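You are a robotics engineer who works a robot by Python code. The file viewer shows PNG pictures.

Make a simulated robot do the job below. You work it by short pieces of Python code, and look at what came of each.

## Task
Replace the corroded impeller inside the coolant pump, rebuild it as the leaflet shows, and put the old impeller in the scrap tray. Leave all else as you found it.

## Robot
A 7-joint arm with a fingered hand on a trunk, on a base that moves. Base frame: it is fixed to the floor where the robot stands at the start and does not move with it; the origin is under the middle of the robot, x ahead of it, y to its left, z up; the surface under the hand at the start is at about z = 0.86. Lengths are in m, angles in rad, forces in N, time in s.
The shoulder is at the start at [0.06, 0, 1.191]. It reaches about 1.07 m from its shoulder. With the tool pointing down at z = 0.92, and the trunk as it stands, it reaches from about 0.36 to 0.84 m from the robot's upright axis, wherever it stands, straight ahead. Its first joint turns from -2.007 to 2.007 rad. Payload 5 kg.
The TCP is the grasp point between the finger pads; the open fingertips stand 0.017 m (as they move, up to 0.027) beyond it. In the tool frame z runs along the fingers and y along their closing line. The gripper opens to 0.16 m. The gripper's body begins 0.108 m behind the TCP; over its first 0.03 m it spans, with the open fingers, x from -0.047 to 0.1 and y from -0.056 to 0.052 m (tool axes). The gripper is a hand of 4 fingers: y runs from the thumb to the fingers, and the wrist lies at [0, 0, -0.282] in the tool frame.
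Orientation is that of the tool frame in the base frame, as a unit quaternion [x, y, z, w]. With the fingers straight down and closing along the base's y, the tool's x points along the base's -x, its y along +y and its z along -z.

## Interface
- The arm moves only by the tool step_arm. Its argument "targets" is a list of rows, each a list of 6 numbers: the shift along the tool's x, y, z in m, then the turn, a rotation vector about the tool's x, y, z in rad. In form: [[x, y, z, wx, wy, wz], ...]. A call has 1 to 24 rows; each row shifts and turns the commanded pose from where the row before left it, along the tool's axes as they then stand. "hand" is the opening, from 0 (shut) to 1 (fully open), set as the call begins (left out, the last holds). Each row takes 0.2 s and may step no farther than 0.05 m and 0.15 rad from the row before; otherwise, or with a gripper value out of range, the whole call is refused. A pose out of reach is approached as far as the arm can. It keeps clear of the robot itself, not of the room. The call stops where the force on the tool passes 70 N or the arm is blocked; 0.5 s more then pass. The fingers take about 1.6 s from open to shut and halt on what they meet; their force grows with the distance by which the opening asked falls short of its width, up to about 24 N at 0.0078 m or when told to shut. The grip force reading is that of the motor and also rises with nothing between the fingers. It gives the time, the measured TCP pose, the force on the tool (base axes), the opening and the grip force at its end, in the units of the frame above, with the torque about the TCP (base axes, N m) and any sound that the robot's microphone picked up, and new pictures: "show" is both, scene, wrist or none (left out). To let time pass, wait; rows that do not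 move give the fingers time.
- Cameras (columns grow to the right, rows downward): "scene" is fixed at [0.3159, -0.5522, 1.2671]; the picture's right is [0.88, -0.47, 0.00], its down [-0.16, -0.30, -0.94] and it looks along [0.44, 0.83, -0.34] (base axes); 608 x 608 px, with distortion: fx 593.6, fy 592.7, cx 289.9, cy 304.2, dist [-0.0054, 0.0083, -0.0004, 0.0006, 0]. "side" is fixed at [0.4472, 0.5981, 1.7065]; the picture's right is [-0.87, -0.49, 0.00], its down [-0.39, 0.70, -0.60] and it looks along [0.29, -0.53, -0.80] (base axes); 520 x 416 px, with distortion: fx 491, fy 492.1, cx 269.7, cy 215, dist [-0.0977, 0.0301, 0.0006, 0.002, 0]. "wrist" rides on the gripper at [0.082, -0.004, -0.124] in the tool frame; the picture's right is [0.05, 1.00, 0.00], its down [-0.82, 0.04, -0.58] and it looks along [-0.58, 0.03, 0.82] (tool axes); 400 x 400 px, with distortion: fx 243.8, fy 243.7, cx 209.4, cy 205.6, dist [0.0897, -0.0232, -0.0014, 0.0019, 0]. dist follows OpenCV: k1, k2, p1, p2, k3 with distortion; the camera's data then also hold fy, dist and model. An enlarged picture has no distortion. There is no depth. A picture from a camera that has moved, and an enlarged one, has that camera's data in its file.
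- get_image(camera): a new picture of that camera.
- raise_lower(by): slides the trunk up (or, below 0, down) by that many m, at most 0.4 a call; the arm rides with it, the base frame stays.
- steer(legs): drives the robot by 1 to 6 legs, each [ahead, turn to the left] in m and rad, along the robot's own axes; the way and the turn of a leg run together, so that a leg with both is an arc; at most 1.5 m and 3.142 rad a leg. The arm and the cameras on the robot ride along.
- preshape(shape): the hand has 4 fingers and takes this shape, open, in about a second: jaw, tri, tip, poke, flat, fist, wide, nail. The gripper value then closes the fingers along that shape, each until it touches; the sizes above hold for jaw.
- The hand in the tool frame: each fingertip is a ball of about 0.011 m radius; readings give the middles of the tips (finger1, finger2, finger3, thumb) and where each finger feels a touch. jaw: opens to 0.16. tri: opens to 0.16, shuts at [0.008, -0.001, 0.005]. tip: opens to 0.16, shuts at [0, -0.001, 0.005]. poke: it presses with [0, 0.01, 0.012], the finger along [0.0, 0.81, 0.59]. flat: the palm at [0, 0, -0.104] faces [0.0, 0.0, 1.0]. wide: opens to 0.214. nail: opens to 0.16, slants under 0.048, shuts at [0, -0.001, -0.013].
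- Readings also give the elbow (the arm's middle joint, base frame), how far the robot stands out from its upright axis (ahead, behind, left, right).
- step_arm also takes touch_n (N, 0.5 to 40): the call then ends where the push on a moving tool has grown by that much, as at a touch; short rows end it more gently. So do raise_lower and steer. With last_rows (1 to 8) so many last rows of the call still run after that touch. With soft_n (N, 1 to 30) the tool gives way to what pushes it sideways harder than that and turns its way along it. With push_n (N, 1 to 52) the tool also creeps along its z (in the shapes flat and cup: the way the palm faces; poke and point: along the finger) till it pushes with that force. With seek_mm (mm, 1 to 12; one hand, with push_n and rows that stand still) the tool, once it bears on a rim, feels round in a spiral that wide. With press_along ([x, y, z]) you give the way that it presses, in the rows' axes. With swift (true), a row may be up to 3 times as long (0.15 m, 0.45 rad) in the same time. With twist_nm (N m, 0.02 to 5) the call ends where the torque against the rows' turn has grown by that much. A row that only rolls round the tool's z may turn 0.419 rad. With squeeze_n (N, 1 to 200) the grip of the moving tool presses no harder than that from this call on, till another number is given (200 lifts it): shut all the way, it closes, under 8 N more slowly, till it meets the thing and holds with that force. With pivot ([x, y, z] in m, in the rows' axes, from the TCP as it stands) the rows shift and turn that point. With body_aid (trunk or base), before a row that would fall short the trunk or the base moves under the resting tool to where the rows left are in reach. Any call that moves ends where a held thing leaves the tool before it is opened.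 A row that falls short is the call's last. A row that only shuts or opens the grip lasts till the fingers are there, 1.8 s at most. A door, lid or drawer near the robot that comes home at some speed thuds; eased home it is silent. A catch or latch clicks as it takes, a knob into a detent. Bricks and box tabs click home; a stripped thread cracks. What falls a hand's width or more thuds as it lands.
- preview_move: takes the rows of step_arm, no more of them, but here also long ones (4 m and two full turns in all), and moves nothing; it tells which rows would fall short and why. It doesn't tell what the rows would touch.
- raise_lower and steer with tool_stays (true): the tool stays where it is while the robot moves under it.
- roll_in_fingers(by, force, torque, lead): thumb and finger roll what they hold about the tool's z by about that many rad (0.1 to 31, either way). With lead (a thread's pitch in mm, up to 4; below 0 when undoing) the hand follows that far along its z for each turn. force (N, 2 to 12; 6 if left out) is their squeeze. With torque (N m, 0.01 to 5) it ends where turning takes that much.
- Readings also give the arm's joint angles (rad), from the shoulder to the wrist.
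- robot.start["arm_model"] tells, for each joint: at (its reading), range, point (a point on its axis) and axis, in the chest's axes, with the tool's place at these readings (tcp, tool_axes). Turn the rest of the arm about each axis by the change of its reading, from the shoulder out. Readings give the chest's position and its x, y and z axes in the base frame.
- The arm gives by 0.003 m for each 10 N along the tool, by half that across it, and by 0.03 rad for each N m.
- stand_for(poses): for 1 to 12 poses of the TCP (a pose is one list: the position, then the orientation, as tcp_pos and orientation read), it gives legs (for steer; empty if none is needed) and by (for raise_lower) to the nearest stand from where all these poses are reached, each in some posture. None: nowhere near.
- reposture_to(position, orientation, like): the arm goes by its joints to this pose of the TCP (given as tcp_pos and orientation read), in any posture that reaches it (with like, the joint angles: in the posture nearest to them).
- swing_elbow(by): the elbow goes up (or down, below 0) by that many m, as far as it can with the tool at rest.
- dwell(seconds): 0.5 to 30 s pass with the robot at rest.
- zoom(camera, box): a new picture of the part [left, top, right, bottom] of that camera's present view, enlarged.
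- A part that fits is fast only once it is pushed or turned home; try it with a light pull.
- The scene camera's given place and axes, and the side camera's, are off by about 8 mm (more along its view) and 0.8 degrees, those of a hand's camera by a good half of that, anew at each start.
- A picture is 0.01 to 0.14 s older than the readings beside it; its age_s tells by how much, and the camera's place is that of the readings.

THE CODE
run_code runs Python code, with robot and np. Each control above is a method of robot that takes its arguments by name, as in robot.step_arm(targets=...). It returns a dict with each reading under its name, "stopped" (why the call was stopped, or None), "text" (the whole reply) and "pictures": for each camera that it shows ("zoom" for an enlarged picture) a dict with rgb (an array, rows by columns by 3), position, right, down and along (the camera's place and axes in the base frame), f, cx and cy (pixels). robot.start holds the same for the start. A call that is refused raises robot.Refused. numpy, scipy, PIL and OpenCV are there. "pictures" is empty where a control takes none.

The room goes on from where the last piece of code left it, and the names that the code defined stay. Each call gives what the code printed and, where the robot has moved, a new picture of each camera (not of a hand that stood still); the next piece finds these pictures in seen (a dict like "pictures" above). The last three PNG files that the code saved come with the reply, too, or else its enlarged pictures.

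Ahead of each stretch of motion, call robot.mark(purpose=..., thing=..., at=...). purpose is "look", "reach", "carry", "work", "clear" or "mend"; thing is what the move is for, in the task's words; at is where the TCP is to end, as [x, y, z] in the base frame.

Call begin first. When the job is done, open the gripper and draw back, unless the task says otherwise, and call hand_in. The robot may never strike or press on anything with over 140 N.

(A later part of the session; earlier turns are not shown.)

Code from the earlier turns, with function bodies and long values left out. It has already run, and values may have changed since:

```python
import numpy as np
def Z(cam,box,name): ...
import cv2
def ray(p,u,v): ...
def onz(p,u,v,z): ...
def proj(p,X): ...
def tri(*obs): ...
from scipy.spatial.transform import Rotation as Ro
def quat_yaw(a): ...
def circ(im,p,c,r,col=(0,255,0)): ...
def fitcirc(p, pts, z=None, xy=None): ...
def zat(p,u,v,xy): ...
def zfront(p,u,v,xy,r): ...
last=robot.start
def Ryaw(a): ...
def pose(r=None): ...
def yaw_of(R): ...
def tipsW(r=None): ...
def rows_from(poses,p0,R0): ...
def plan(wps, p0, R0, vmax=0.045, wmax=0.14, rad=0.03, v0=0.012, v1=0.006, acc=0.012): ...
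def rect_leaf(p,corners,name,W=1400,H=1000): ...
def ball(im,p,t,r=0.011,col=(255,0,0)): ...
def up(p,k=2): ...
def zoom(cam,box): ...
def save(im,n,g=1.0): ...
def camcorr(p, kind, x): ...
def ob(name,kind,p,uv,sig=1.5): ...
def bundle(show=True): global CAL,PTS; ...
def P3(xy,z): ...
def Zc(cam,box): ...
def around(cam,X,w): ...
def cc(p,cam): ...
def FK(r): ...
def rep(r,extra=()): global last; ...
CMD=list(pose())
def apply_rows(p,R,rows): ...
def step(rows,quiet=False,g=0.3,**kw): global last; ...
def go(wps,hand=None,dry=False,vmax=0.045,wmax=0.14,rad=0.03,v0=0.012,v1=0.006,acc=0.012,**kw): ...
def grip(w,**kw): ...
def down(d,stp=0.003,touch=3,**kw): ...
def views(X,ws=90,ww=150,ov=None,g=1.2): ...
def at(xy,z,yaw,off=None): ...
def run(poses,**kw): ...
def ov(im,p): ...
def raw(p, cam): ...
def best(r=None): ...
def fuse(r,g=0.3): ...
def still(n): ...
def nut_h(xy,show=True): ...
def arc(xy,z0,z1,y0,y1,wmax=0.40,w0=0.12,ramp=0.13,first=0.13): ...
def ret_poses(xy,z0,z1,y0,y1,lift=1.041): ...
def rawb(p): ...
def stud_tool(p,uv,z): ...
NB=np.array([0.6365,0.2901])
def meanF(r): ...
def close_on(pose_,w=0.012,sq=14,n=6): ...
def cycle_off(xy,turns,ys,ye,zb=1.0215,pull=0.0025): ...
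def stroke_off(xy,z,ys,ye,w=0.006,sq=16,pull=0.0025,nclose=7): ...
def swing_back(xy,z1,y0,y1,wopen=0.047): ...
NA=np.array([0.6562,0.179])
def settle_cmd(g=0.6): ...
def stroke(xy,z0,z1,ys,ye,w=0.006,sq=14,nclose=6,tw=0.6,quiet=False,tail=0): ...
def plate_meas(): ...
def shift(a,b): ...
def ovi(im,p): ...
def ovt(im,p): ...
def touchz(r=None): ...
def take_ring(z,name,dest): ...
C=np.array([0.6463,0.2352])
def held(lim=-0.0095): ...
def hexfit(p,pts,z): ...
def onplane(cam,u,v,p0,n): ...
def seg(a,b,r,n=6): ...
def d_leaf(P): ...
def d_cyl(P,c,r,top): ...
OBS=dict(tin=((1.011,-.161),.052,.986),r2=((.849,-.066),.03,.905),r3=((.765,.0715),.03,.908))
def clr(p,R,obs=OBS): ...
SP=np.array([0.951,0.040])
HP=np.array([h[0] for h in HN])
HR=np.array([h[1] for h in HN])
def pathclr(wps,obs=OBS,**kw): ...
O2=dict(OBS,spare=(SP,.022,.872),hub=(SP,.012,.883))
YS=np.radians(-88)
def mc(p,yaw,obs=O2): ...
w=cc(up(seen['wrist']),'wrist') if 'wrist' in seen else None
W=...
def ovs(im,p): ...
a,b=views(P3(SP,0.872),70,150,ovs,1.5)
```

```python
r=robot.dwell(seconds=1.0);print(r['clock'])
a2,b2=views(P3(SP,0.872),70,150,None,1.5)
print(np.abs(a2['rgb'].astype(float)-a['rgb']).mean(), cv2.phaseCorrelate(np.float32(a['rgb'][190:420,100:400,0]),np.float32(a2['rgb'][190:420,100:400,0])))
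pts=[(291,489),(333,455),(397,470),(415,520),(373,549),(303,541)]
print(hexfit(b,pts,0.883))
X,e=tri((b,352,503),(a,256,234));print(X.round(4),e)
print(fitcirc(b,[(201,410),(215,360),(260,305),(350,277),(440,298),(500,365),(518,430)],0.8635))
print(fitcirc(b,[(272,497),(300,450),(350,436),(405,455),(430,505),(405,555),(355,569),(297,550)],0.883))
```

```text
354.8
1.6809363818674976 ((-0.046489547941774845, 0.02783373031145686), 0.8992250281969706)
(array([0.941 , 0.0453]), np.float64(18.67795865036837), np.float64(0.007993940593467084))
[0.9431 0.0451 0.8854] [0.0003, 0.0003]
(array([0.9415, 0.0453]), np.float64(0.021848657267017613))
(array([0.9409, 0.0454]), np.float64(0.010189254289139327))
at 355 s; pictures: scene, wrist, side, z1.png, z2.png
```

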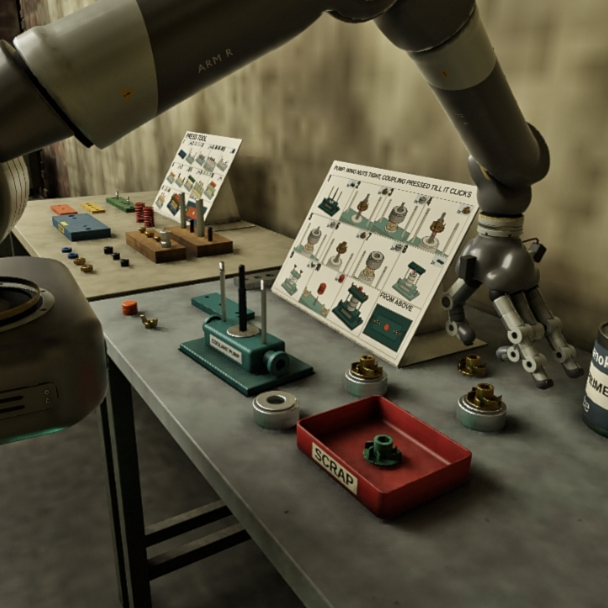

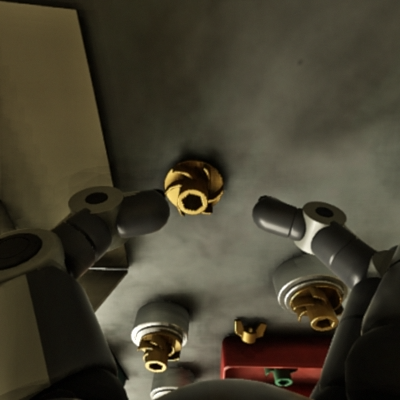

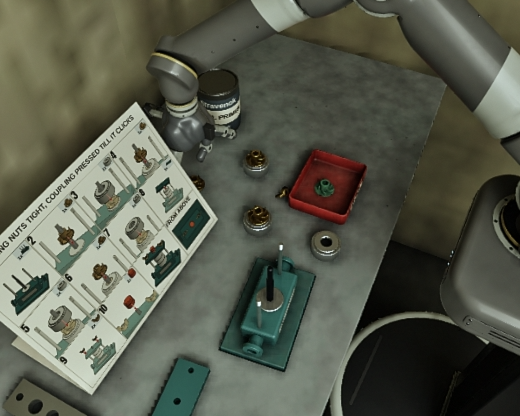

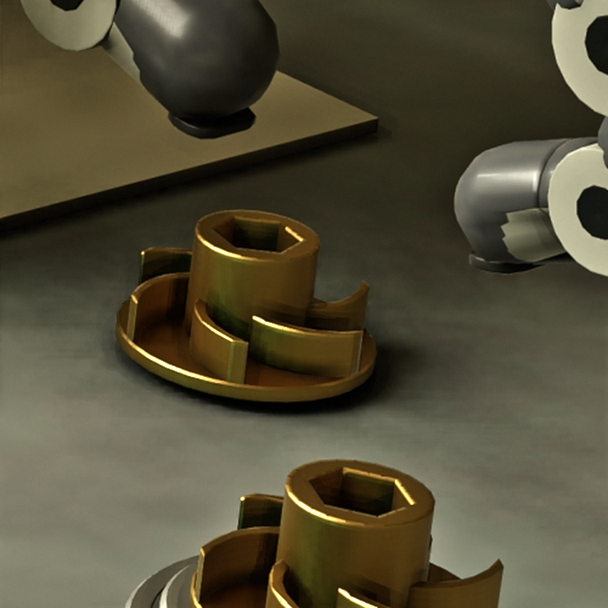

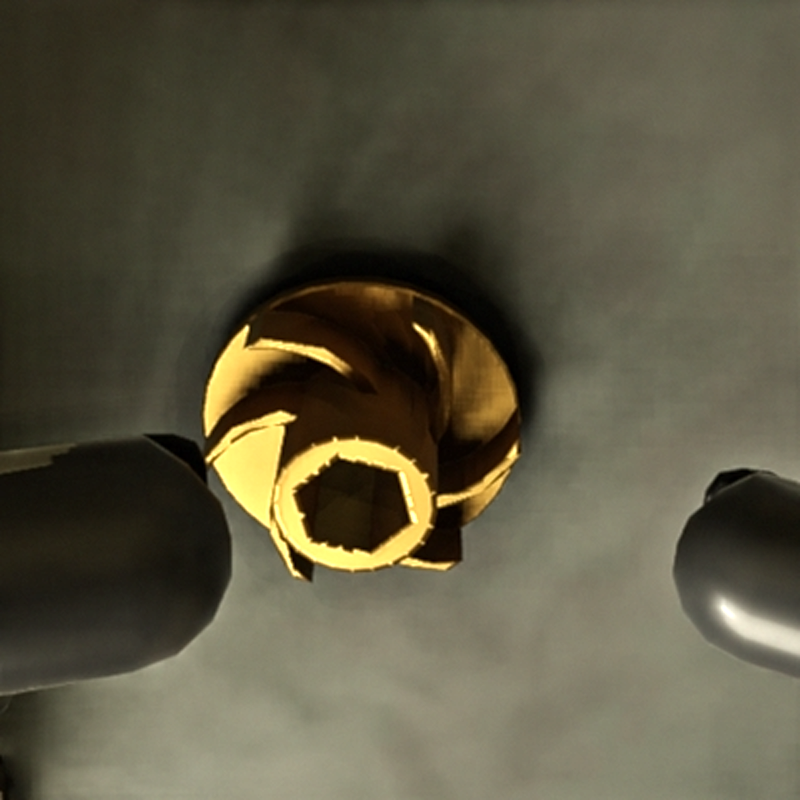

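```python
SP=np.array([0.9413,0.0455]);HS=np.radians(18.7)
w=cc(seen['wrist'],'wrist')
for u,v in [(77,10),(100,130),(128,267)]: print(onz(w,u,v,0.864).round(4))
z=cc(up(zoom('wrist',[0,180,200,380])),'wrist');save(z['rgb'],'z1',2.5)
O2=dict(OBS,spare=(SP,.022,.872),hub=(SP,.012,.883))
def who(p,R):
    P=p+R.apply(HP);d=d_leaf(P)-HR;i=d.argmin();return HP[i].round(3),round(d[i]*1000)
for yaw in (-75,-80,-84,-88,-92,-96):
  print(yaw)
  for x,y,z in((0.95,0.036,0.89),(0.946,0.04,0.883),(0.943,0.0435,0.877),(0.9413,0.0445,0.872),(0.9413,0.045,0.866),(0.9413,0.045,0.861)): print('  ',z,clr(np.array([x,y,z]),Ryaw(np.radians(yaw)),O2),who(np.array([x,y,z]),Ryaw(np.radians(yaw))))
```

```text
[1.0359 0.1063 0.864 ]
[0.9784 0.1064 0.864 ]
[0.8494 0.1023 0.864 ]
-75
   0.89 {'leaf': 5, 'tin': 20, 'r2': 55, 'r3': 126, 'spare': 20, 'hub': 13} (array([ 0.   , -0.059, -0.077]), 5)
   0.883 {'leaf': 3, 'tin': 24, 'r2': 51, 'r3': 123, 'spare': 14, 'hub': 11} (array([ 0.   , -0.059, -0.077]), 3)
   0.877 {'leaf': 2, 'tin': 28, 'r2': 48, 'r3': 120, 'spare': 11, 'hub': 12} (array([ 0.   , -0.053, -0.086]), 2)
   0.872 {'leaf': 1, 'tin': 29, 'r2': 47, 'r3': 117, 'spare': 6, 'hub': 12} (array([ 0.   , -0.023, -0.135]), 1)
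   0.866 {'leaf': 1, 'tin': 29, 'r2': 46, 'r3': 117, 'spare': 3, 'hub': 11} (array([ 0.   , -0.023, -0.135]), 1)
   0.861 {'leaf': 2, 'tin': 29, 'r2': 44, 'r3': 116, 'spare': 2, 'hub': 11} (array([ 0.   , -0.023, -0.135]), 2)
-80
   0.89 {'leaf': 8, 'tin': 16, 'r2': 46, 'r3': 131, 'spare': 20, 'hub': 14} (array([ 0.   , -0.053, -0.086]), 8)
   0.883 {'leaf': 6, 'tin': 20, 'r2': 42, 'r3': 128, 'spare': 15, 'hub': 12} (array([ 0.   , -0.023, -0.135]), 6)
   0.877 {'leaf': 2, 'tin': 24, 'r2': 40, 'r3': 125, 'spare': 11, 'hub': 12} (array([ 0.   , -0.023, -0.135]), 2)
   0.872 {'leaf': 1, 'tin': 26, 'r2': 38, 'r3': 123, 'spare': 6, 'hub': 12} (array([ 0.   , -0.023, -0.135]), 1)
   0.866 {'leaf': 1, 'tin': 26, 'r2': 38, 'r3': 123, 'spare': 3, 'hub': 11} (array([ 0.   , -0.023, -0.135]), 1)
   0.861 {'leaf': 2, 'tin': 26, 'r2': 37, 'r3': 122, 'spare': 2, 'hub': 11} (array([ 0.   , -0.023, -0.135]), 2)
-84
   0.89 {'leaf': 10, 'tin': 14, 'r2': 39, 'r3': 135, 'spare': 21, 'hub': 14} (array([ 0.   , -0.023, -0.135]), 10)
   0.883 {'leaf': 6, 'tin': 19, 'r2': 36, 'r3': 132, 'spare': 15, 'hub': 12} (array([ 0.   , -0.023, -0.135]), 6)
   0.877 {'leaf': 2, 'tin': 23, 'r2': 33, 'r3': 129, 'spare': 11, 'hub': 12} (array([ 0.   , -0.023, -0.135]), 2)
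   0.872 {'leaf': 1, 'tin': 24, 'r2': 31, 'r3': 128, 'spare': 6, 'hub': 12} (array([ 0.   , -0.023, -0.135]), 1)
   0.866 {'leaf': 1, 'tin': 25, 'r2': 31, 'r3': 128, 'spare': 3, 'hub': 11} (array([ 0.   , -0.023, -0.135]), 1)
   0.861 {'leaf': 2, 'tin': 25, 'r2': 31, 'r3': 126, 'spare': 2, 'hub': 11} (array([ 0.   , -0.023, -0.135]), 2)
-88
   0.89 {'leaf': 10, 'tin': 14, 'r2': 33, 'r3': 139, 'spare': 21, 'hub': 15} (array([ 0.   , -0.023, -0.135]), 10)
   0.883 {'leaf': 6, 'tin': 19, 'r2': 29, 'r3': 136, 'spare': 15, 'hub': 12} (array([ 0.   , -0.023, -0.135]), 6)
   0.877 {'leaf': 2, 'tin': 23, 'r2': 26, 'r3': 133, 'spare': 11, 'hub': 12} (array([ 0.   , -0.023, -0.135]), 2)
   0.872 {'leaf': 1, 'tin': 25, 'r2': 24, 'r3': 132, 'spare': 6, 'hub': 12} (array([ 0.   , -0.023, -0.135]), 1)
   0.866 {'leaf': 2, 'tin': 25, 'r2': 24, 'r3': 128, 'spare': 3, 'hub': 11} (array([ 0.   , -0.023, -0.135]), 2)
   0.861 {'leaf': 3, 'tin': 25, 'r2': 24, 'r3': 125, 'spare': 2, 'hub': 11} (array([ 0.   , -0.023, -0.135]), 3)
-92
   0.89 {'leaf': 10, 'tin': 15, 'r2': 25, 'r3': 143, 'spare': 21, 'hub': 15} (array([ 0.   , -0.023, -0.135]), 10)
   0.883 {'leaf': 6, 'tin': 21, 'r2': 21, 'r3': 139, 'spare': 15, 'hub': 12} (array([ 0.   , -0.023, -0.135]), 6)
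   0.877 {'leaf': 3, 'tin': 25, 'r2': 18, 'r3': 133, 'spare': 11, 'hub': 12} (array([ 0.   , -0.023, -0.135]), 3)
   0.872 {'leaf': 2, 'tin': 27, 'r2': 16, 'r3': 129, 'spare': 6, 'hub': 12} (array([ 0.   , -0.023, -0.135]), 2)
   0.866 {'leaf': 2, 'tin': 27, 'r2': 16, 'r3': 127, 'spare': 3, 'hub': 11} (array([ 0.   , -0.023, -0.135]), 2)
   0.861 {'leaf': 3, 'tin': 27, 'r2': 16, 'r3': 125, 'spare': 2, 'hub': 11} (array([ 0.   , -0.023, -0.135]), 3)
-96
   0.89 {'leaf': 10, 'tin': 18, 'r2': 18, 'r3': 144, 'spare': 21, 'hub': 16} (array([ 0.   , -0.023, -0.135]), 10)
   0.883 {'leaf': 6, 'tin': 24, 'r2': 13, 'r3': 136, 'spare': 15, 'hub': 13} (array([ 0.   , -0.023, -0.135]), 6)
   0.877 {'leaf': 3, 'tin': 29, 'r2': 10, 'r3': 129, 'spare': 11, 'hub': 13} (array([ 0.   , -0.023, -0.135]), 3)
   0.872 {'leaf': 2, 'tin': 30, 'r2': 8, 'r3': 126, 'spare': 6, 'hub': 12} (array([ 0.   , -0.023, -0.135]), 2)
   0.866 {'leaf': 3, 'tin': 31, 'r2': 8, 'r3': 123, 'spare': 3, 'hub': 11} (array([ 0.   , -0.023, -0.135]), 3)
   0.861 {'leaf': 4, 'tin': 31, 'r2': 8, 'r3': 121, 'spare': 2, 'hub': 11} (array([ 0.   , -0.023, -0.135]), 4)
at 355 s; pictures: z1.png
```

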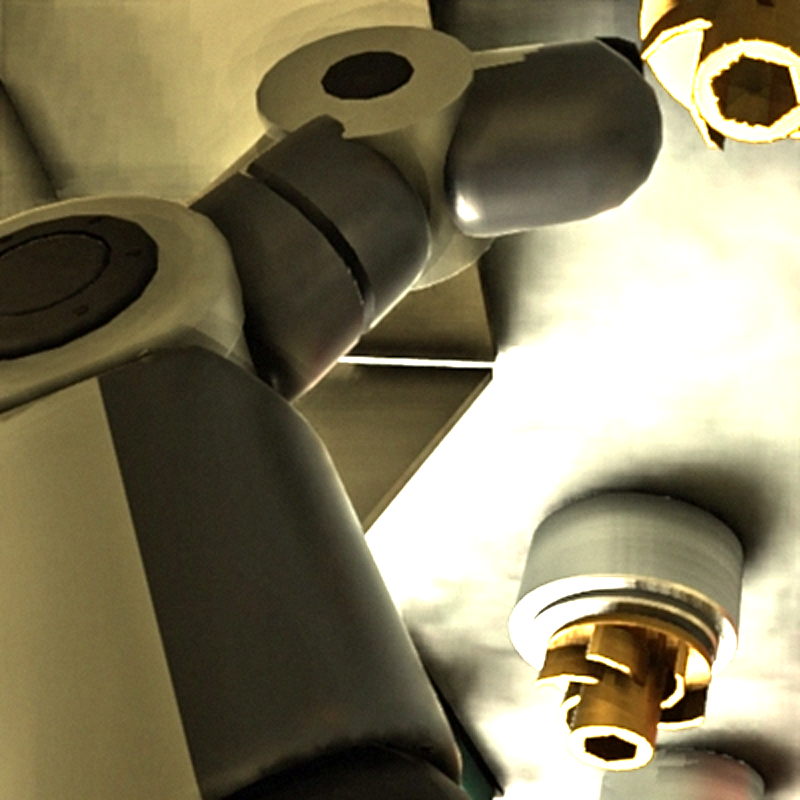

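```python
robot.mark(purpose='reach',thing='new impeller',at=[0.942,0.0438,0.861])
YS=np.radians(-90)
ps=[(np.array(q),Ryaw(np.radians(y))) for q,y in (((0.950,0.0375,0.888),-88.7),((0.946,0.0405,0.882),-89.5),((0.943,0.043,0.876),-90),((0.942,0.0438,0.871),-90),((0.942,0.0438,0.867),-90),((0.942,0.0438,0.8645),-90),((0.942,0.0438,0.8625),-90),((0.942,0.0438,0.861),-90),((0.942,0.0438,0.860),-90),((0.942,0.0438,0.859),-90))]
r=run(ps,touch_n=2.2,g=0)
print(r['stopped'],best())
def ovs(im,p):
    circ(im,p,[*SP,0.8635],0.022)
a,b=views(P3(SP,0.872),70,190,ovs,1.5)
```

```text
t 357.3 p [0.9427 0.044  0.8612] fk-p [ 0.6 -0.9 -0.2] yaw -90.0 z [-0.002  0.002] F [0.6, -0.4, 0.1] M [0.02, 0.01, -0.01] gap 0.0486 gf 0.1
    fingertips: [[0.0299, 0.1259, -0.015], [0.0, 0.0352, -0.0118], [-0.0298, 0.1247, -0.0146], [-0.0002, -0.037, -0.0134]]
    joint angles: [0.213, 1.014, 0.45, 1.356, -0.775, 1.035, 1.662]
    joints allow a turn about the tool's z of: [2.618, -4.712]
    meas-cmd mm [0.7 0.2 2.2]
None [0.9428 0.0436 0.8609]
at 357 s; pictures: scene, wrist, side, z1.png, z2.png
```

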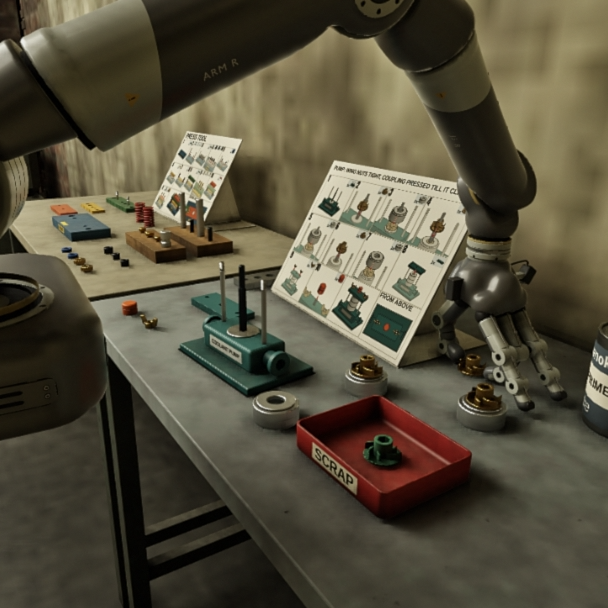

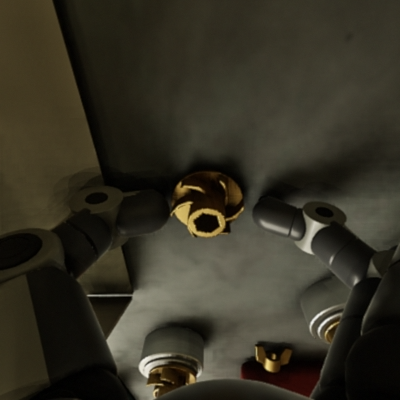

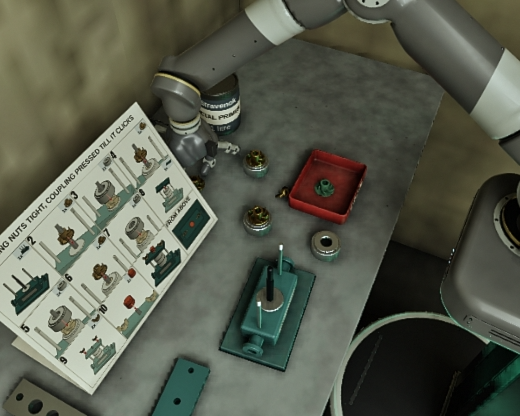

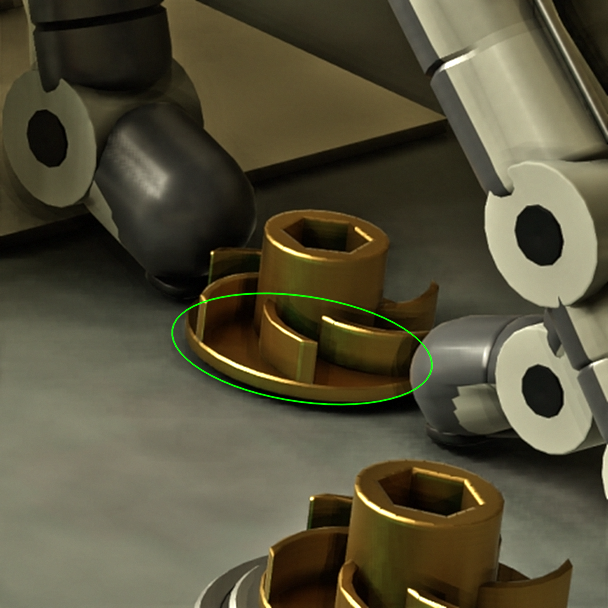

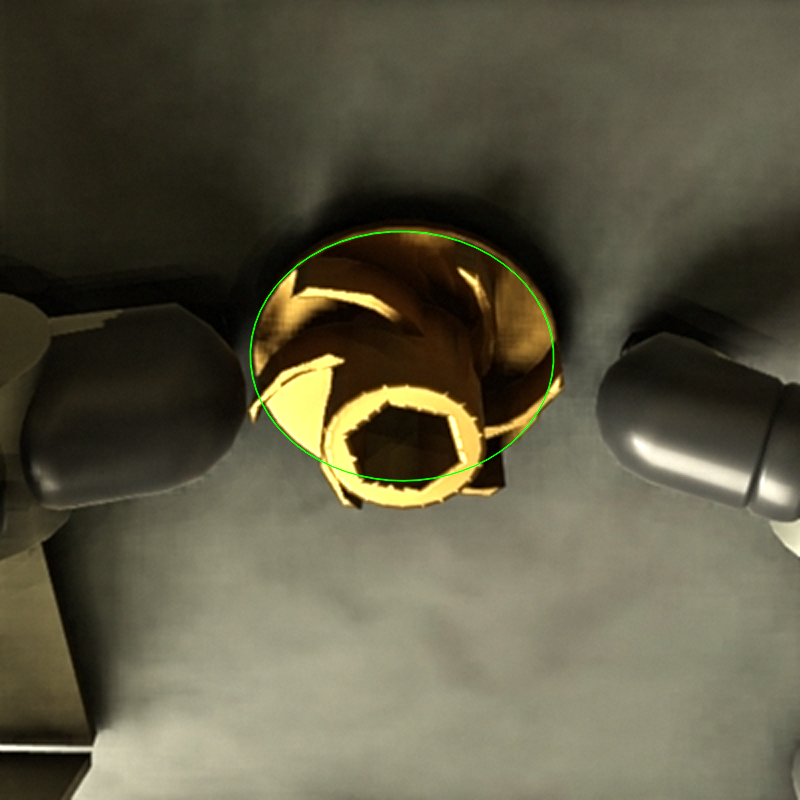

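```python
settle_cmd(0.8)
r=down(0.004,0.001,touch=1.8,g=0.3)
print(r['stopped'],best())
if r['stopped']:
    r=step(still(7),hand=0.028/0.16,squeeze_n=14,g=0)
    print(held(),meanF(r),best())
a,b=views(P3(SP,0.872),70,190,None,1.5)
```

```text
t 358.6 p [0.9445 0.0441 0.8589] fk-p [-1.2 -0.1  0.1] yaw -90.0 z [-0.002 -0.   ] F [-0.2, -0.4, 1.4] M [-0.05, -0.01, 0.0] gap 0.0483 gf 0.1
    fingertips: [[0.0299, 0.1259, -0.015], [-0.0001, 0.0344, -0.0116], [-0.0298, 0.1247, -0.0146], [-0.0002, -0.037, -0.0134]]
    touch: [-, [0.0007, 0.0295, -0.0016], -, -]
    joint angles: [0.211, 1.018, 0.449, 1.354, -0.775, 1.033, 1.663]
    joints allow a turn about the tool's z of: [2.618, -4.712]
    stopped in row 4: the force on the tool changed by as much as was asked; the commanded pose now lies on the row's line, as far along as the tool got
    meas-cmd mm [1.9 0.5 0. ]
stopped in row 4: the force on the tool changed by as much as was asked; the commanded pose now lies on the row's line, as far along as the tool got [0.9437 0.044  0.8587]
t 360.9 p [0.9444 0.0416 0.8622] fk-p [-1.1 -0.9 -1. ] yaw -90.1 z [-0.    -0.024] F [-0.3, -3.0, 6.4] M [-0.74, -0.03, 0.03] gap 0.0379 gf 13.9
    mean force: [0.01, -1.63, 3.39]
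    fingertips: [[0.0302, 0.112, -0.004], [-0.0005, 0.0296, -0.0121], [-0.0304, 0.1108, -0.0034], [-0.0009, -0.0306, -0.0145]]
    touch: [[0.0306, 0.1105, 0.0043], [-0.0001, 0.0221, -0.012], [-0.03, 0.1107, 0.0034], [0.0003, -0.0204, -0.014]]
    joint angles: [0.197, 1.012, 0.435, 1.353, -0.789, 1.042, 1.676]
    joints allow a turn about the tool's z of: [2.618, -4.712]
    meas-cmd mm [ 1.5 -2.1  3.4]
True [ 0.01 -1.63  3.39] [0.9436 0.0412 0.8615]
at 361 s; pictures: scene, wrist, side, z1.png, z2.png
```

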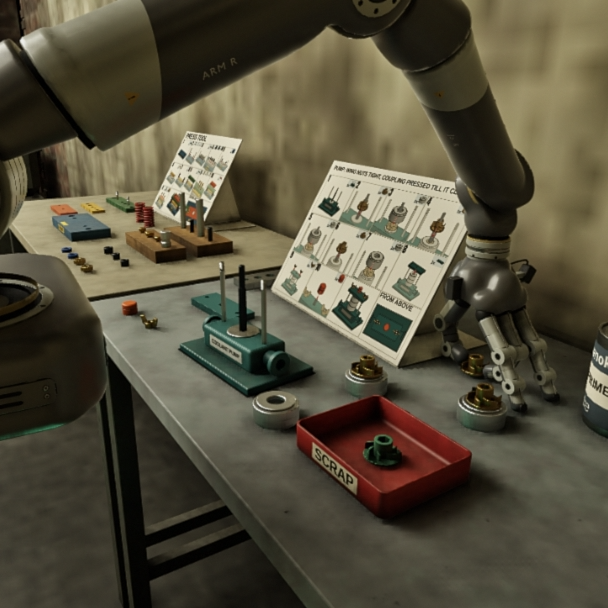

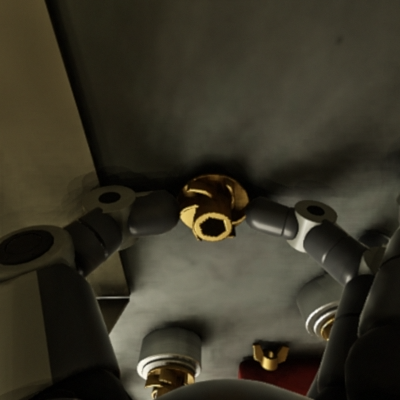

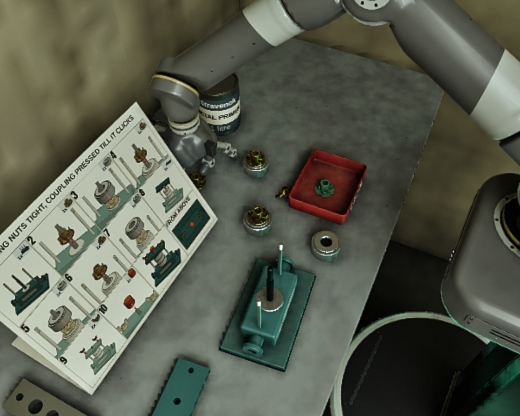

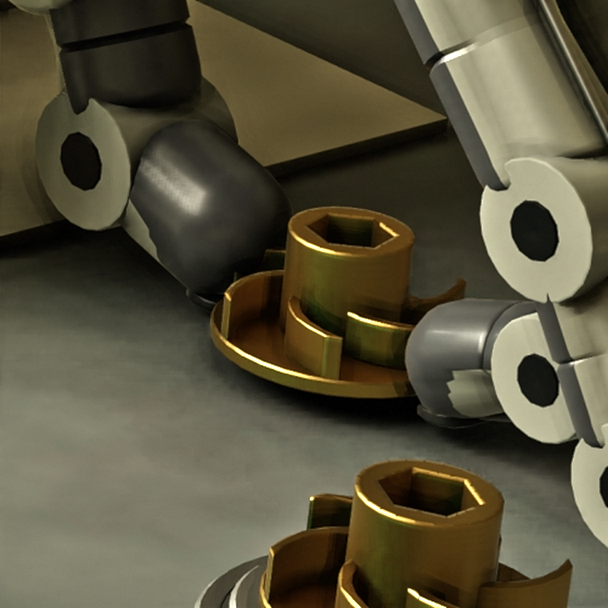

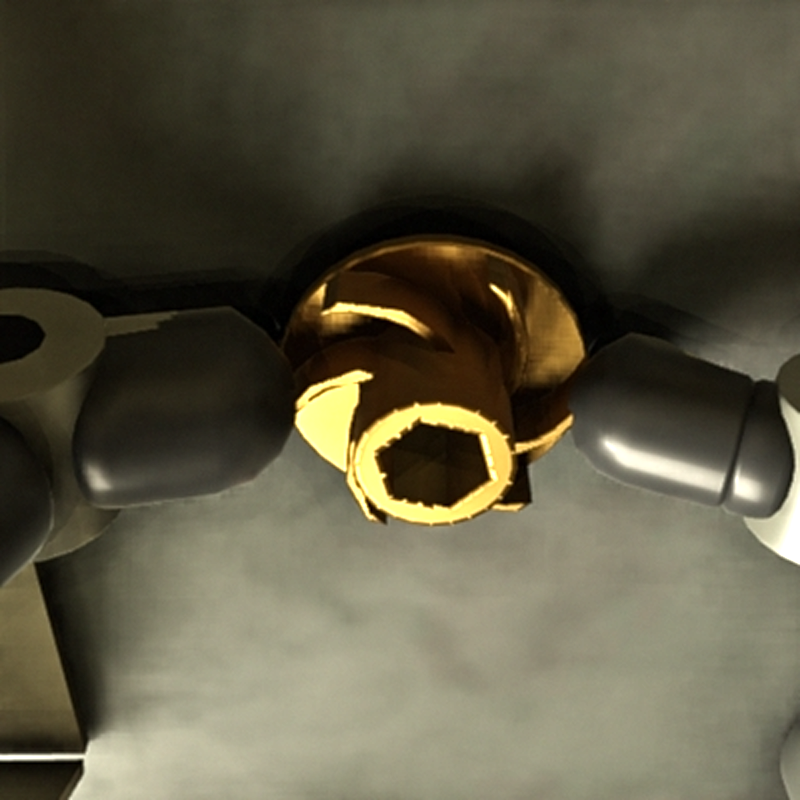

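```python
HN_open=(HP.copy(),HR.copy())
H2=seg((0,-.07,-.059),(0,-.04,-.104),.018)+seg((0,-.07,-.059),(0,-.05,-.018),.015)+seg((0,-.05,-.018),(0,-.031,-.014),.012)
H2+=seg((0,.075,-.06),(0,.04,-.104),.016)+seg((0,.075,-.06),(0,.055,-.019),.015)+[(np.array([0,-.023,-.135]),.034),(np.array([0,0,-.012]),.024)]
for sx in(-1,1):
    H2+=seg((sx*.03,.097,.004),(sx*.03,.082,-.06),.013)+seg((sx*.03,.082,-.06),(sx*.03,.04,-.104),.016)
    H2+=seg((sx*.017,0.0,-.135),(sx*.017,.03,-.135),.033)+seg((.04,sx*.01,-.128),(.085,sx*.01,-.124),.022)
H2+=seg((0,0,-.17),(0,0,-.282),.042)+[(np.array([0,0,-.29]),.055)]
HP=np.array([h[0] for h in H2]);HR=np.array([h[1] for h in H2])
O3=dict(OBS,shaft=(C,.008,1.018),sA=(NA,.005,1.011),sB=(NB,.005,1.011))
W=[(np.array([0.944,0.034,0.880]),Ryaw(np.radians(-90))),(np.array([0.935,0.012,0.925]),Ryaw(np.radians(-90))),(np.array([0.85,0.005,1.0]),Ryaw(np.radians(-70))),(np.array([0.72,0.13,1.06]),Ryaw(np.radians(-10))),(P3(C,1.055),Ryaw(np.radians(21))),(P3(C,1.032),Ryaw(np.radians(21)))]
pathclr(W,O3,rad=0.03,v0=0.006,acc=0.008)
go(W,dry=True,rad=0.03,v0=0.006,acc=0.008)
```

```text
[0.943 0.04  0.867] -90 {'leaf': 7, 'tin': 45, 'r2': 22, 'r3': 127, 'shaft': 296, 'sA': 266, 'sB': 333}
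[0.943 0.033 0.883] -90 {'leaf': 13, 'tin': 39, 'r2': 21, 'r3': 128, 'shaft': 299, 'sA': 269, 'sB': 336}
[0.939 0.022 0.904] -90 {'leaf': 10, 'tin': 31, 'r2': 18, 'r3': 127, 'shaft': 300, 'sA': 272, 'sB': 339}
[0.927 0.012 0.93 ] -88 {'leaf': 2, 'tin': 28, 'r2': 19, 'r3': 122, 'shaft': 292, 'sA': 262, 'sB': 332}
[0.899 0.009 0.957] -81 {'leaf': 29, 'tin': 39, 'r2': 37, 'r3': 103, 'shaft': 263, 'sA': 230, 'sB': 306}
[0.866 0.007 0.985] -74 {'leaf': 49, 'tin': 56, 'r2': 63, 'r3': 97, 'shaft': 233, 'sA': 197, 'sB': 281}
[0.842 0.015 1.003] -66 {'leaf': 60, 'tin': 79, 'r2': 81, 'r3': 101, 'shaft': 207, 'sA': 171, 'sB': 257}
[0.825 0.029 1.012] -58 {'leaf': 71, 'tin': 102, 'r2': 90, 'r3': 99, 'shaft': 185, 'sA': 148, 'sB': 236}
[0.808 0.045 1.019] -51 {'leaf': 86, 'tin': 129, 'r2': 97, 'r3': 101, 'shaft': 164, 'sA': 128, 'sB': 216}
[0.792 0.061 1.027] -43 {'leaf': 85, 'tin': 155, 'r2': 105, 'r3': 107, 'shaft': 146, 'sA': 111, 'sB': 199}
[0.775 0.077 1.035] -35 {'leaf': 71, 'tin': 175, 'r2': 117, 'r3': 115, 'shaft': 132, 'sA': 95, 'sB': 185}
[0.758 0.093 1.042] -28 {'leaf': 69, 'tin': 199, 'r2': 133, 'r3': 122, 'shaft': 120, 'sA': 79, 'sB': 174}
[0.742 0.109 1.05 ] -20 {'leaf': 81, 'tin': 224, 'r2': 153, 'r3': 129, 'shaft': 107, 'sA': 68, 'sB': 163}
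[0.725 0.126 1.056] -12 {'leaf': 98, 'tin': 252, 'r2': 175, 'r3': 132, 'shaft': 95, 'sA': 61, 'sB': 151}
[0.707 0.149 1.059] -5 {'leaf': 117, 'tin': 286, 'r2': 201, 'r3': 136, 'shaft': 81, 'sA': 54, 'sB': 134}
[0.689 0.175 1.058] 3 {'leaf': 134, 'tin': 325, 'r2': 232, 'r3': 142, 'shaft': 60, 'sA': 41, 'sB': 111}
[0.672 0.198 1.057] 10 {'leaf': 146, 'tin': 362, 'r2': 263, 'r3': 155, 'shaft': 39, 'sA': 37, 'sB': 86}
[0.659 0.217 1.056] 16 {'leaf': 156, 'tin': 392, 'r2': 289, 'r3': 170, 'shaft': 28, 'sA': 42, 'sB': 67}
[0.649 0.231 1.054] 20 {'leaf': 164, 'tin': 415, 'r2': 309, 'r3': 183, 'shaft': 24, 'sA': 49, 'sB': 54}
[0.646 0.235 1.041] 21 {'leaf': 161, 'tin': 419, 'r2': 310, 'r3': 179, 'shaft': 11, 'sA': 43, 'sB': 42}
[0.646 0.235 1.032] 21 {'leaf': 156, 'tin': 418, 'r2': 306, 'r3': 172, 'shaft': 2, 'sA': 38, 'sB': 37}
21 every row is in reach
fingertips at the last pose, as now bent (base frame): [[0.74, 0.303, 1.035], [0.674, 0.246, 1.043], [0.761, 0.247, 1.036], [0.618, 0.224, 1.045]]
at 361 s; pictures: scene, wrist, side
```

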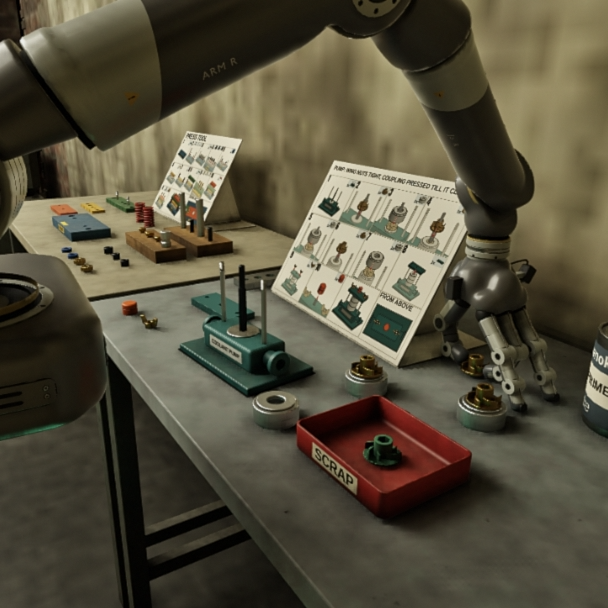

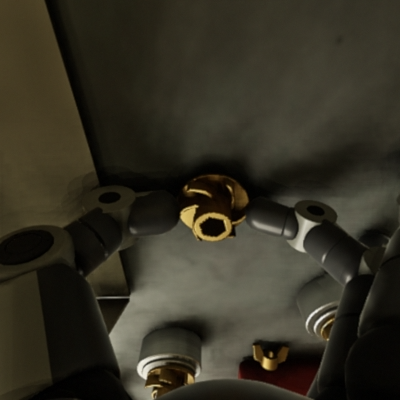

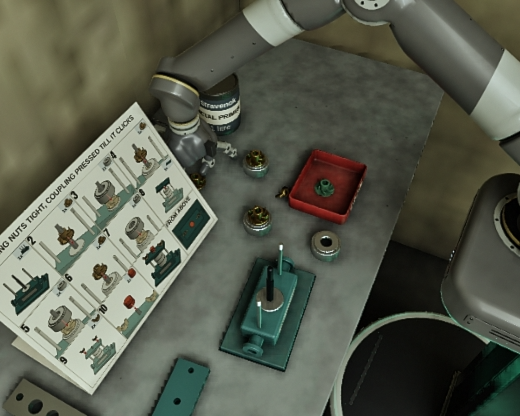

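```python
robot.mark(purpose='carry',thing='new impeller',at=[C[0],C[1],0.915])
ps=[(np.array(q),Ryaw(np.radians(-90))) for q in ((0.9435,0.042,0.865),(0.944,0.038,0.873),(0.945,0.032,0.882),(0.945,0.028,0.887))]
r=run(ps,g=0)
print(held())
W=[(np.array([0.943,0.000,0.925]),Ryaw(np.radians(-90))),(np.array([0.86,-0.008,1.0]),Ryaw(np.radians(-72))),(np.array([0.72,0.13,1.06]),Ryaw(np.radians(-10))),(P3(C,1.055),Ryaw(np.radians(21))),(P3(C,1.03),Ryaw(np.radians(21)))]
ps=plan(W,CMD[0],CMD[1],0.045,0.14,0.03,0.008,0.006,0.008)
m=min(min(v for k,v in clr(p_,R_,O3).items() if k!='shaft') for p_,R_ in ps);print('min clearance',m)
if held() and m>=9:
    r=go(W,rad=0.03,v0=0.008,acc=0.008)
    print(held())
a,b=views(CMD[0]+[0,0,0.005],70,150,None,1.3)
```

```text
t 362.1 p [0.9459 0.0286 0.8865] fk-p [-0.5 -1.8  0.1] yaw -89.9 z [0.002 0.   ] F [-0.3, 0.1, -0.9] M [0.0, 0.02, 0.01] gap 0.0378 gf 13.5
    fingertips: [[0.0294, 0.0978, 0.0031], [-0.0005, 0.0296, -0.0121], [-0.0299, 0.0955, 0.004], [-0.0009, -0.0306, -0.0145]]
    touch: [-, [0.0003, 0.0218, -0.0125], -, [0.0004, -0.0193, -0.014]]
    joint angles: [0.239, 0.972, 0.452, 1.36, -0.763, 1.072, 1.613]
    joints allow a turn about the tool's z of: [2.793, -4.712]
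    meas-cmd mm [ 0.9  0.6 -0.5]
True
min clearance 14
t 366.5 p [0.6485 0.2355 1.0277] fk-p [-0.9 -0.7  0.9] yaw 20.9 z [0.0023 0.0033] F [-0.5, -0.1, -0.8] M [0.01, 0.04, -0.03] gap 0.0378 gf 14.0
    fingertips: [[0.0302, 0.0985, 0.0036], [-0.0005, 0.0296, -0.0121], [-0.0306, 0.0937, 0.0037], [-0.0009, -0.0306, -0.0145]]
    touch: [-, [0.0005, 0.0222, -0.0126], -, [0.0003, -0.0199, -0.0143]]
    joint angles: [0.382, 0.415, 1.108, 2.142, -0.764, 1.011, 0.387]
    joints allow a turn about the tool's z of: [2.967, -3.665]
    meas-cmd mm [ 2.2  0.3 -2.3]
True
at 367 s; pictures: scene, wrist, side, z1.png, z2.png
```

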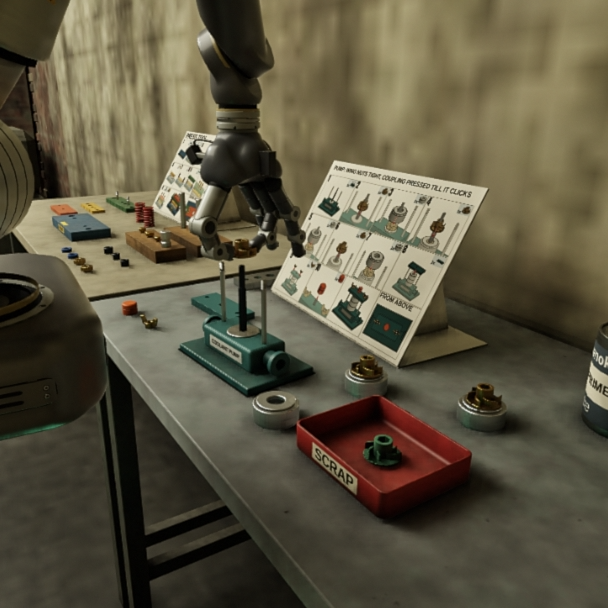

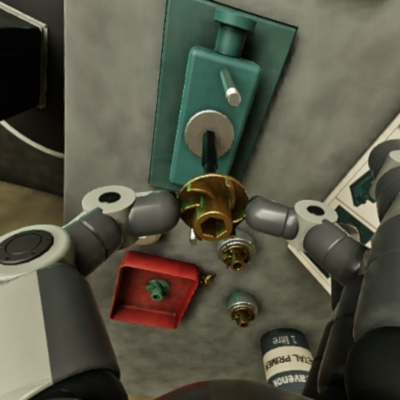

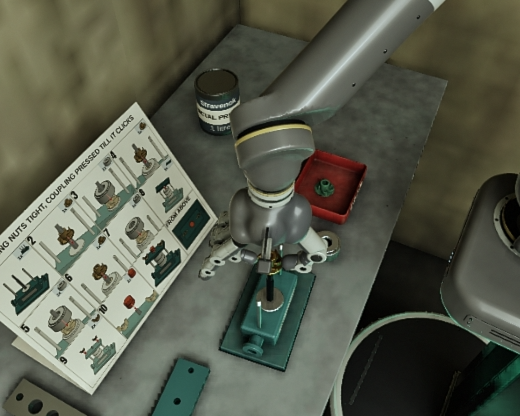

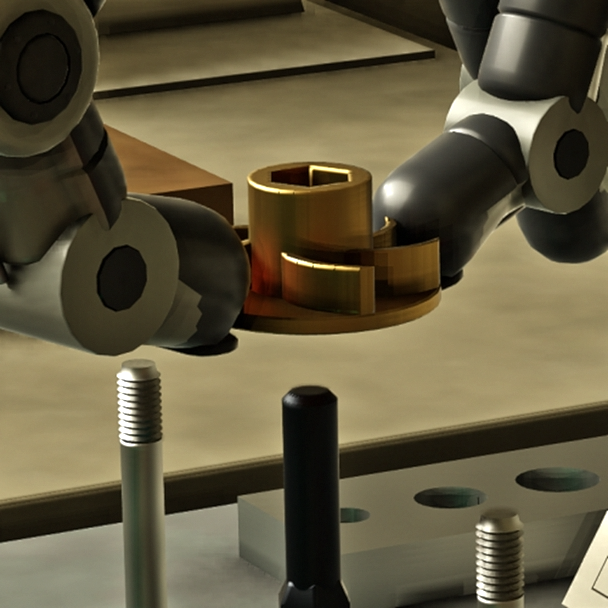

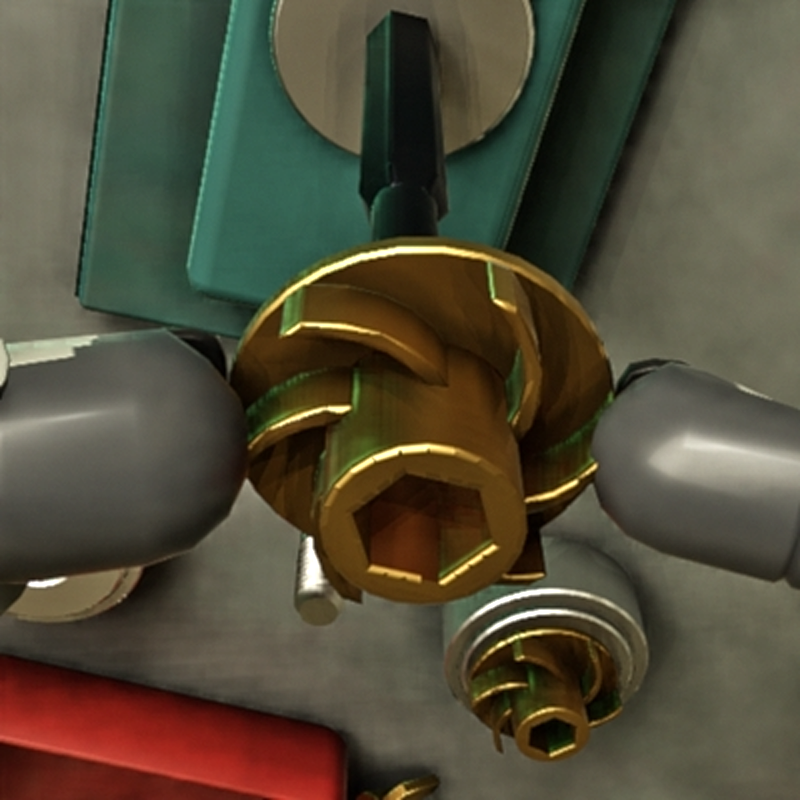

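```python
from scipy.optimize import least_squares
def fit_circles(obs,x0,prior=None):
    # obs: list of (cam, pts, radius, height); pose = bottom centre + tilt
    def res(x):
        c=x[:3];n=np.array([x[3],x[4],1.]);n/=np.linalg.norm(n);out=[]
        for cam,pts,rr,h in obs:
            cc_=c+n*h
            t=np.linspace(0,2*np.pi,721);e1=np.cross([0,1,0],n);e1/=np.linalg.norm(e1);e2=np.cross(n,e1)
            Q=cc_+rr*(np.outer(np.cos(t),e1)+np.outer(np.sin(t),e2))-cam['position']
            d=Q@cam['along'];uv=np.c_[cam['cx']+cam['f']*(Q@cam['right'])/d,cam['cy']+cam.get('fy',cam['f'])*(Q@cam['down'])/d]
            cen=uv.mean(0)
            for q in pts:
                i=np.linalg.norm(uv-q,axis=1).argmin();tg=uv[(i+1)%720]-uv[(i-1)%720];nn=np.array([tg[1],-tg[0]]);nn/=np.linalg.norm(nn)
                if nn@(uv[i]-cen)<0: nn=-nn
                out.append((np.array(q)-uv[i])@nn*d.mean()/cam['f']*1000)
        if prior is not None: out+=list(prior(x))
        return np.array(out)
    s=least_squares(res,x0,x_scale=[.001,.001,.001,.03,.03],diff_step=1e-4);return s.x,np.abs(s.fun).mean()
hubw=[(316,520),(340,472),(380,450),(425,444),(475,456),(515,492),(526,535),(505,578),(465,598),(420,604),(365,592),(328,560)]
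discw=[(232,375),(255,315),(320,262),(400,238),(470,244),(545,278),(595,335),(613,390)]
p,R=pose(last)
for h in (0.0225,0.0235):
    x,e=fit_circles([(b,hubw,0.0104,h),(b,discw,0.022,0.002)],np.array([*C,1.03,0.001,0.001]))
    print(h,x.round(4),e,'tilt deg',np.degrees(x[3:]).round(1),'in tool',R.inv().apply(x[:3]-p).round(4),np.degrees(R.inv().apply([x[3],x[4],1])[:2]).round(1))
    print(hexfit(b,[(352,513),(405,473),(476,488),(497,545),(443,585),(371,572)],x[2]+h))
print('hub top',tri((b,421,524),(a,310,177)))
print('shaft top scene',zat(a,309,393,C),proj(a,P3(C,1.017)))
im=b['rgb'].copy();circ(im,b,[*C,0.913],0.025);circ(im,b,[*C,0.984],0.0048);circ(im,b,[*C,0.913],0.0075);save(im,'z2',1.3)
print(best(),CMD[0],R.apply([0,0,1]))
```

```text
0.0225 [ 0.6496  0.2348  1.033  -0.0257  0.0202] 0.14646061459249987 tilt deg [-1.5  1.2] in tool [-0.001   0.0008 -0.0053] [ 1.7 -0.8]
(array([0.6494, 0.2351]), np.float64(8.839506647499974), np.float64(0.007621918397983124))
0.0235 [ 0.6499  0.2342  1.0316 -0.0318  0.0316] 0.1316249069917073 tilt deg [-1.8  1.8] in tool [-0.0018  0.0009 -0.0039] [ 2.5 -0.9]
(array([0.6496, 0.2348]), np.float64(8.839506647499814), np.float64(0.007654425754713725))
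hub top (array([0.6485, 0.236 , 1.0556]), [0.0002, 0.0002])
shaft top scene [0.6469 0.2349 1.0181] [305.2594 398.9316]
[0.6478 0.2351 1.028 ] [0.6467 0.2352 1.0294] [ 0.0023  0.0033 -1.    ]
at 367 s; pictures: z2.png
```

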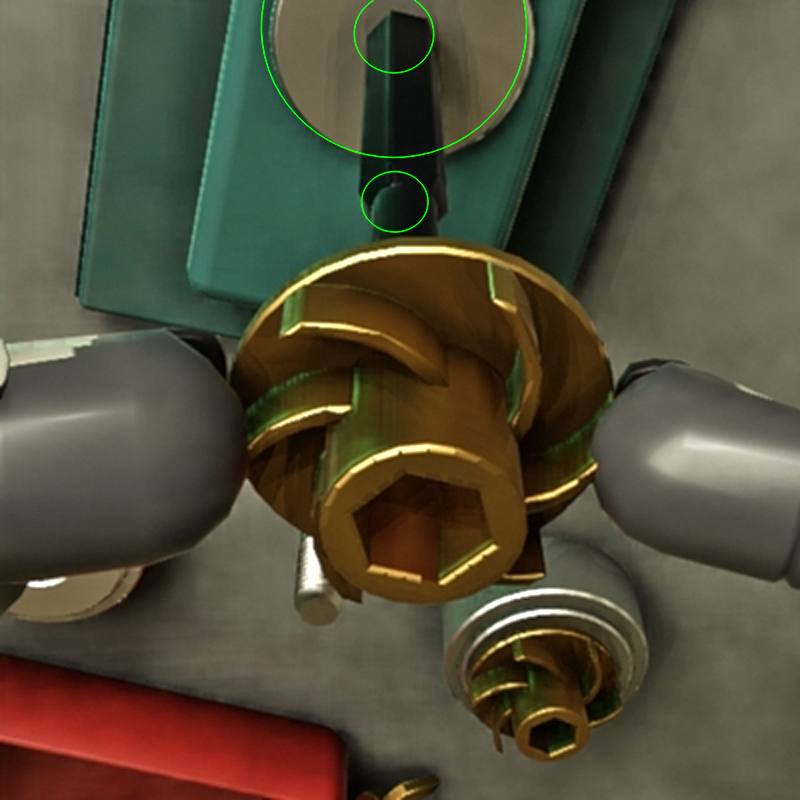

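```python
settle_cmd(0.7)
p0=CMD[0].copy();print(p0)
tgt=best()[:2]+np.array([-0.0013,0.0003]);print(tgt)
Rn=Ro.from_rotvec([0.008,0.016,0])*Ryaw(np.radians(22))
zs=[1.023,1.018,1.013,1.008,1.003,0.998,0.993,0.988,0.984,0.980,0.976,0.972,0.967,0.962,0.957,0.952]
r=run([(P3(tgt,z),Rn) for z in zs],touch_n=3.5,g=0.2)
print(r['stopped'],best(),held())
a,b=views(CMD[0]+[0,0,0.015],70,150,None,1.3)
```

```text
[0.6475 0.2352 1.0284]
[0.6465 0.2354]
t 370.1 p [0.6455 0.234  0.9532] fk-p [0.2 0.9 0.5] yaw 22.2 z [-0.0116  0.0078] F [0.1, -0.2, -1.2] M [0.01, 0.02, -0.01] gap 0.0375 gf 13.8
    fingertips: [[0.0302, 0.0985, 0.0036], [-0.0005, 0.0296, -0.0121], [-0.0306, 0.0937, 0.0037], [-0.0009, -0.0306, -0.0145]]
    touch: [-, [0.0001, 0.022, -0.012], -, [0.0001, -0.0204, -0.0144]]
    joint angles: [0.243, 0.565, 0.948, 2.182, -0.906, 0.855, 0.559]
    joints allow a turn about the tool's z of: [4.887, -3.665]
    meas-cmd mm [-1.  -1.4  1.2]
None [0.6454 0.2344 0.9533] True
at 370 s; pictures: scene, wrist, side, z1.png, z2.png
```

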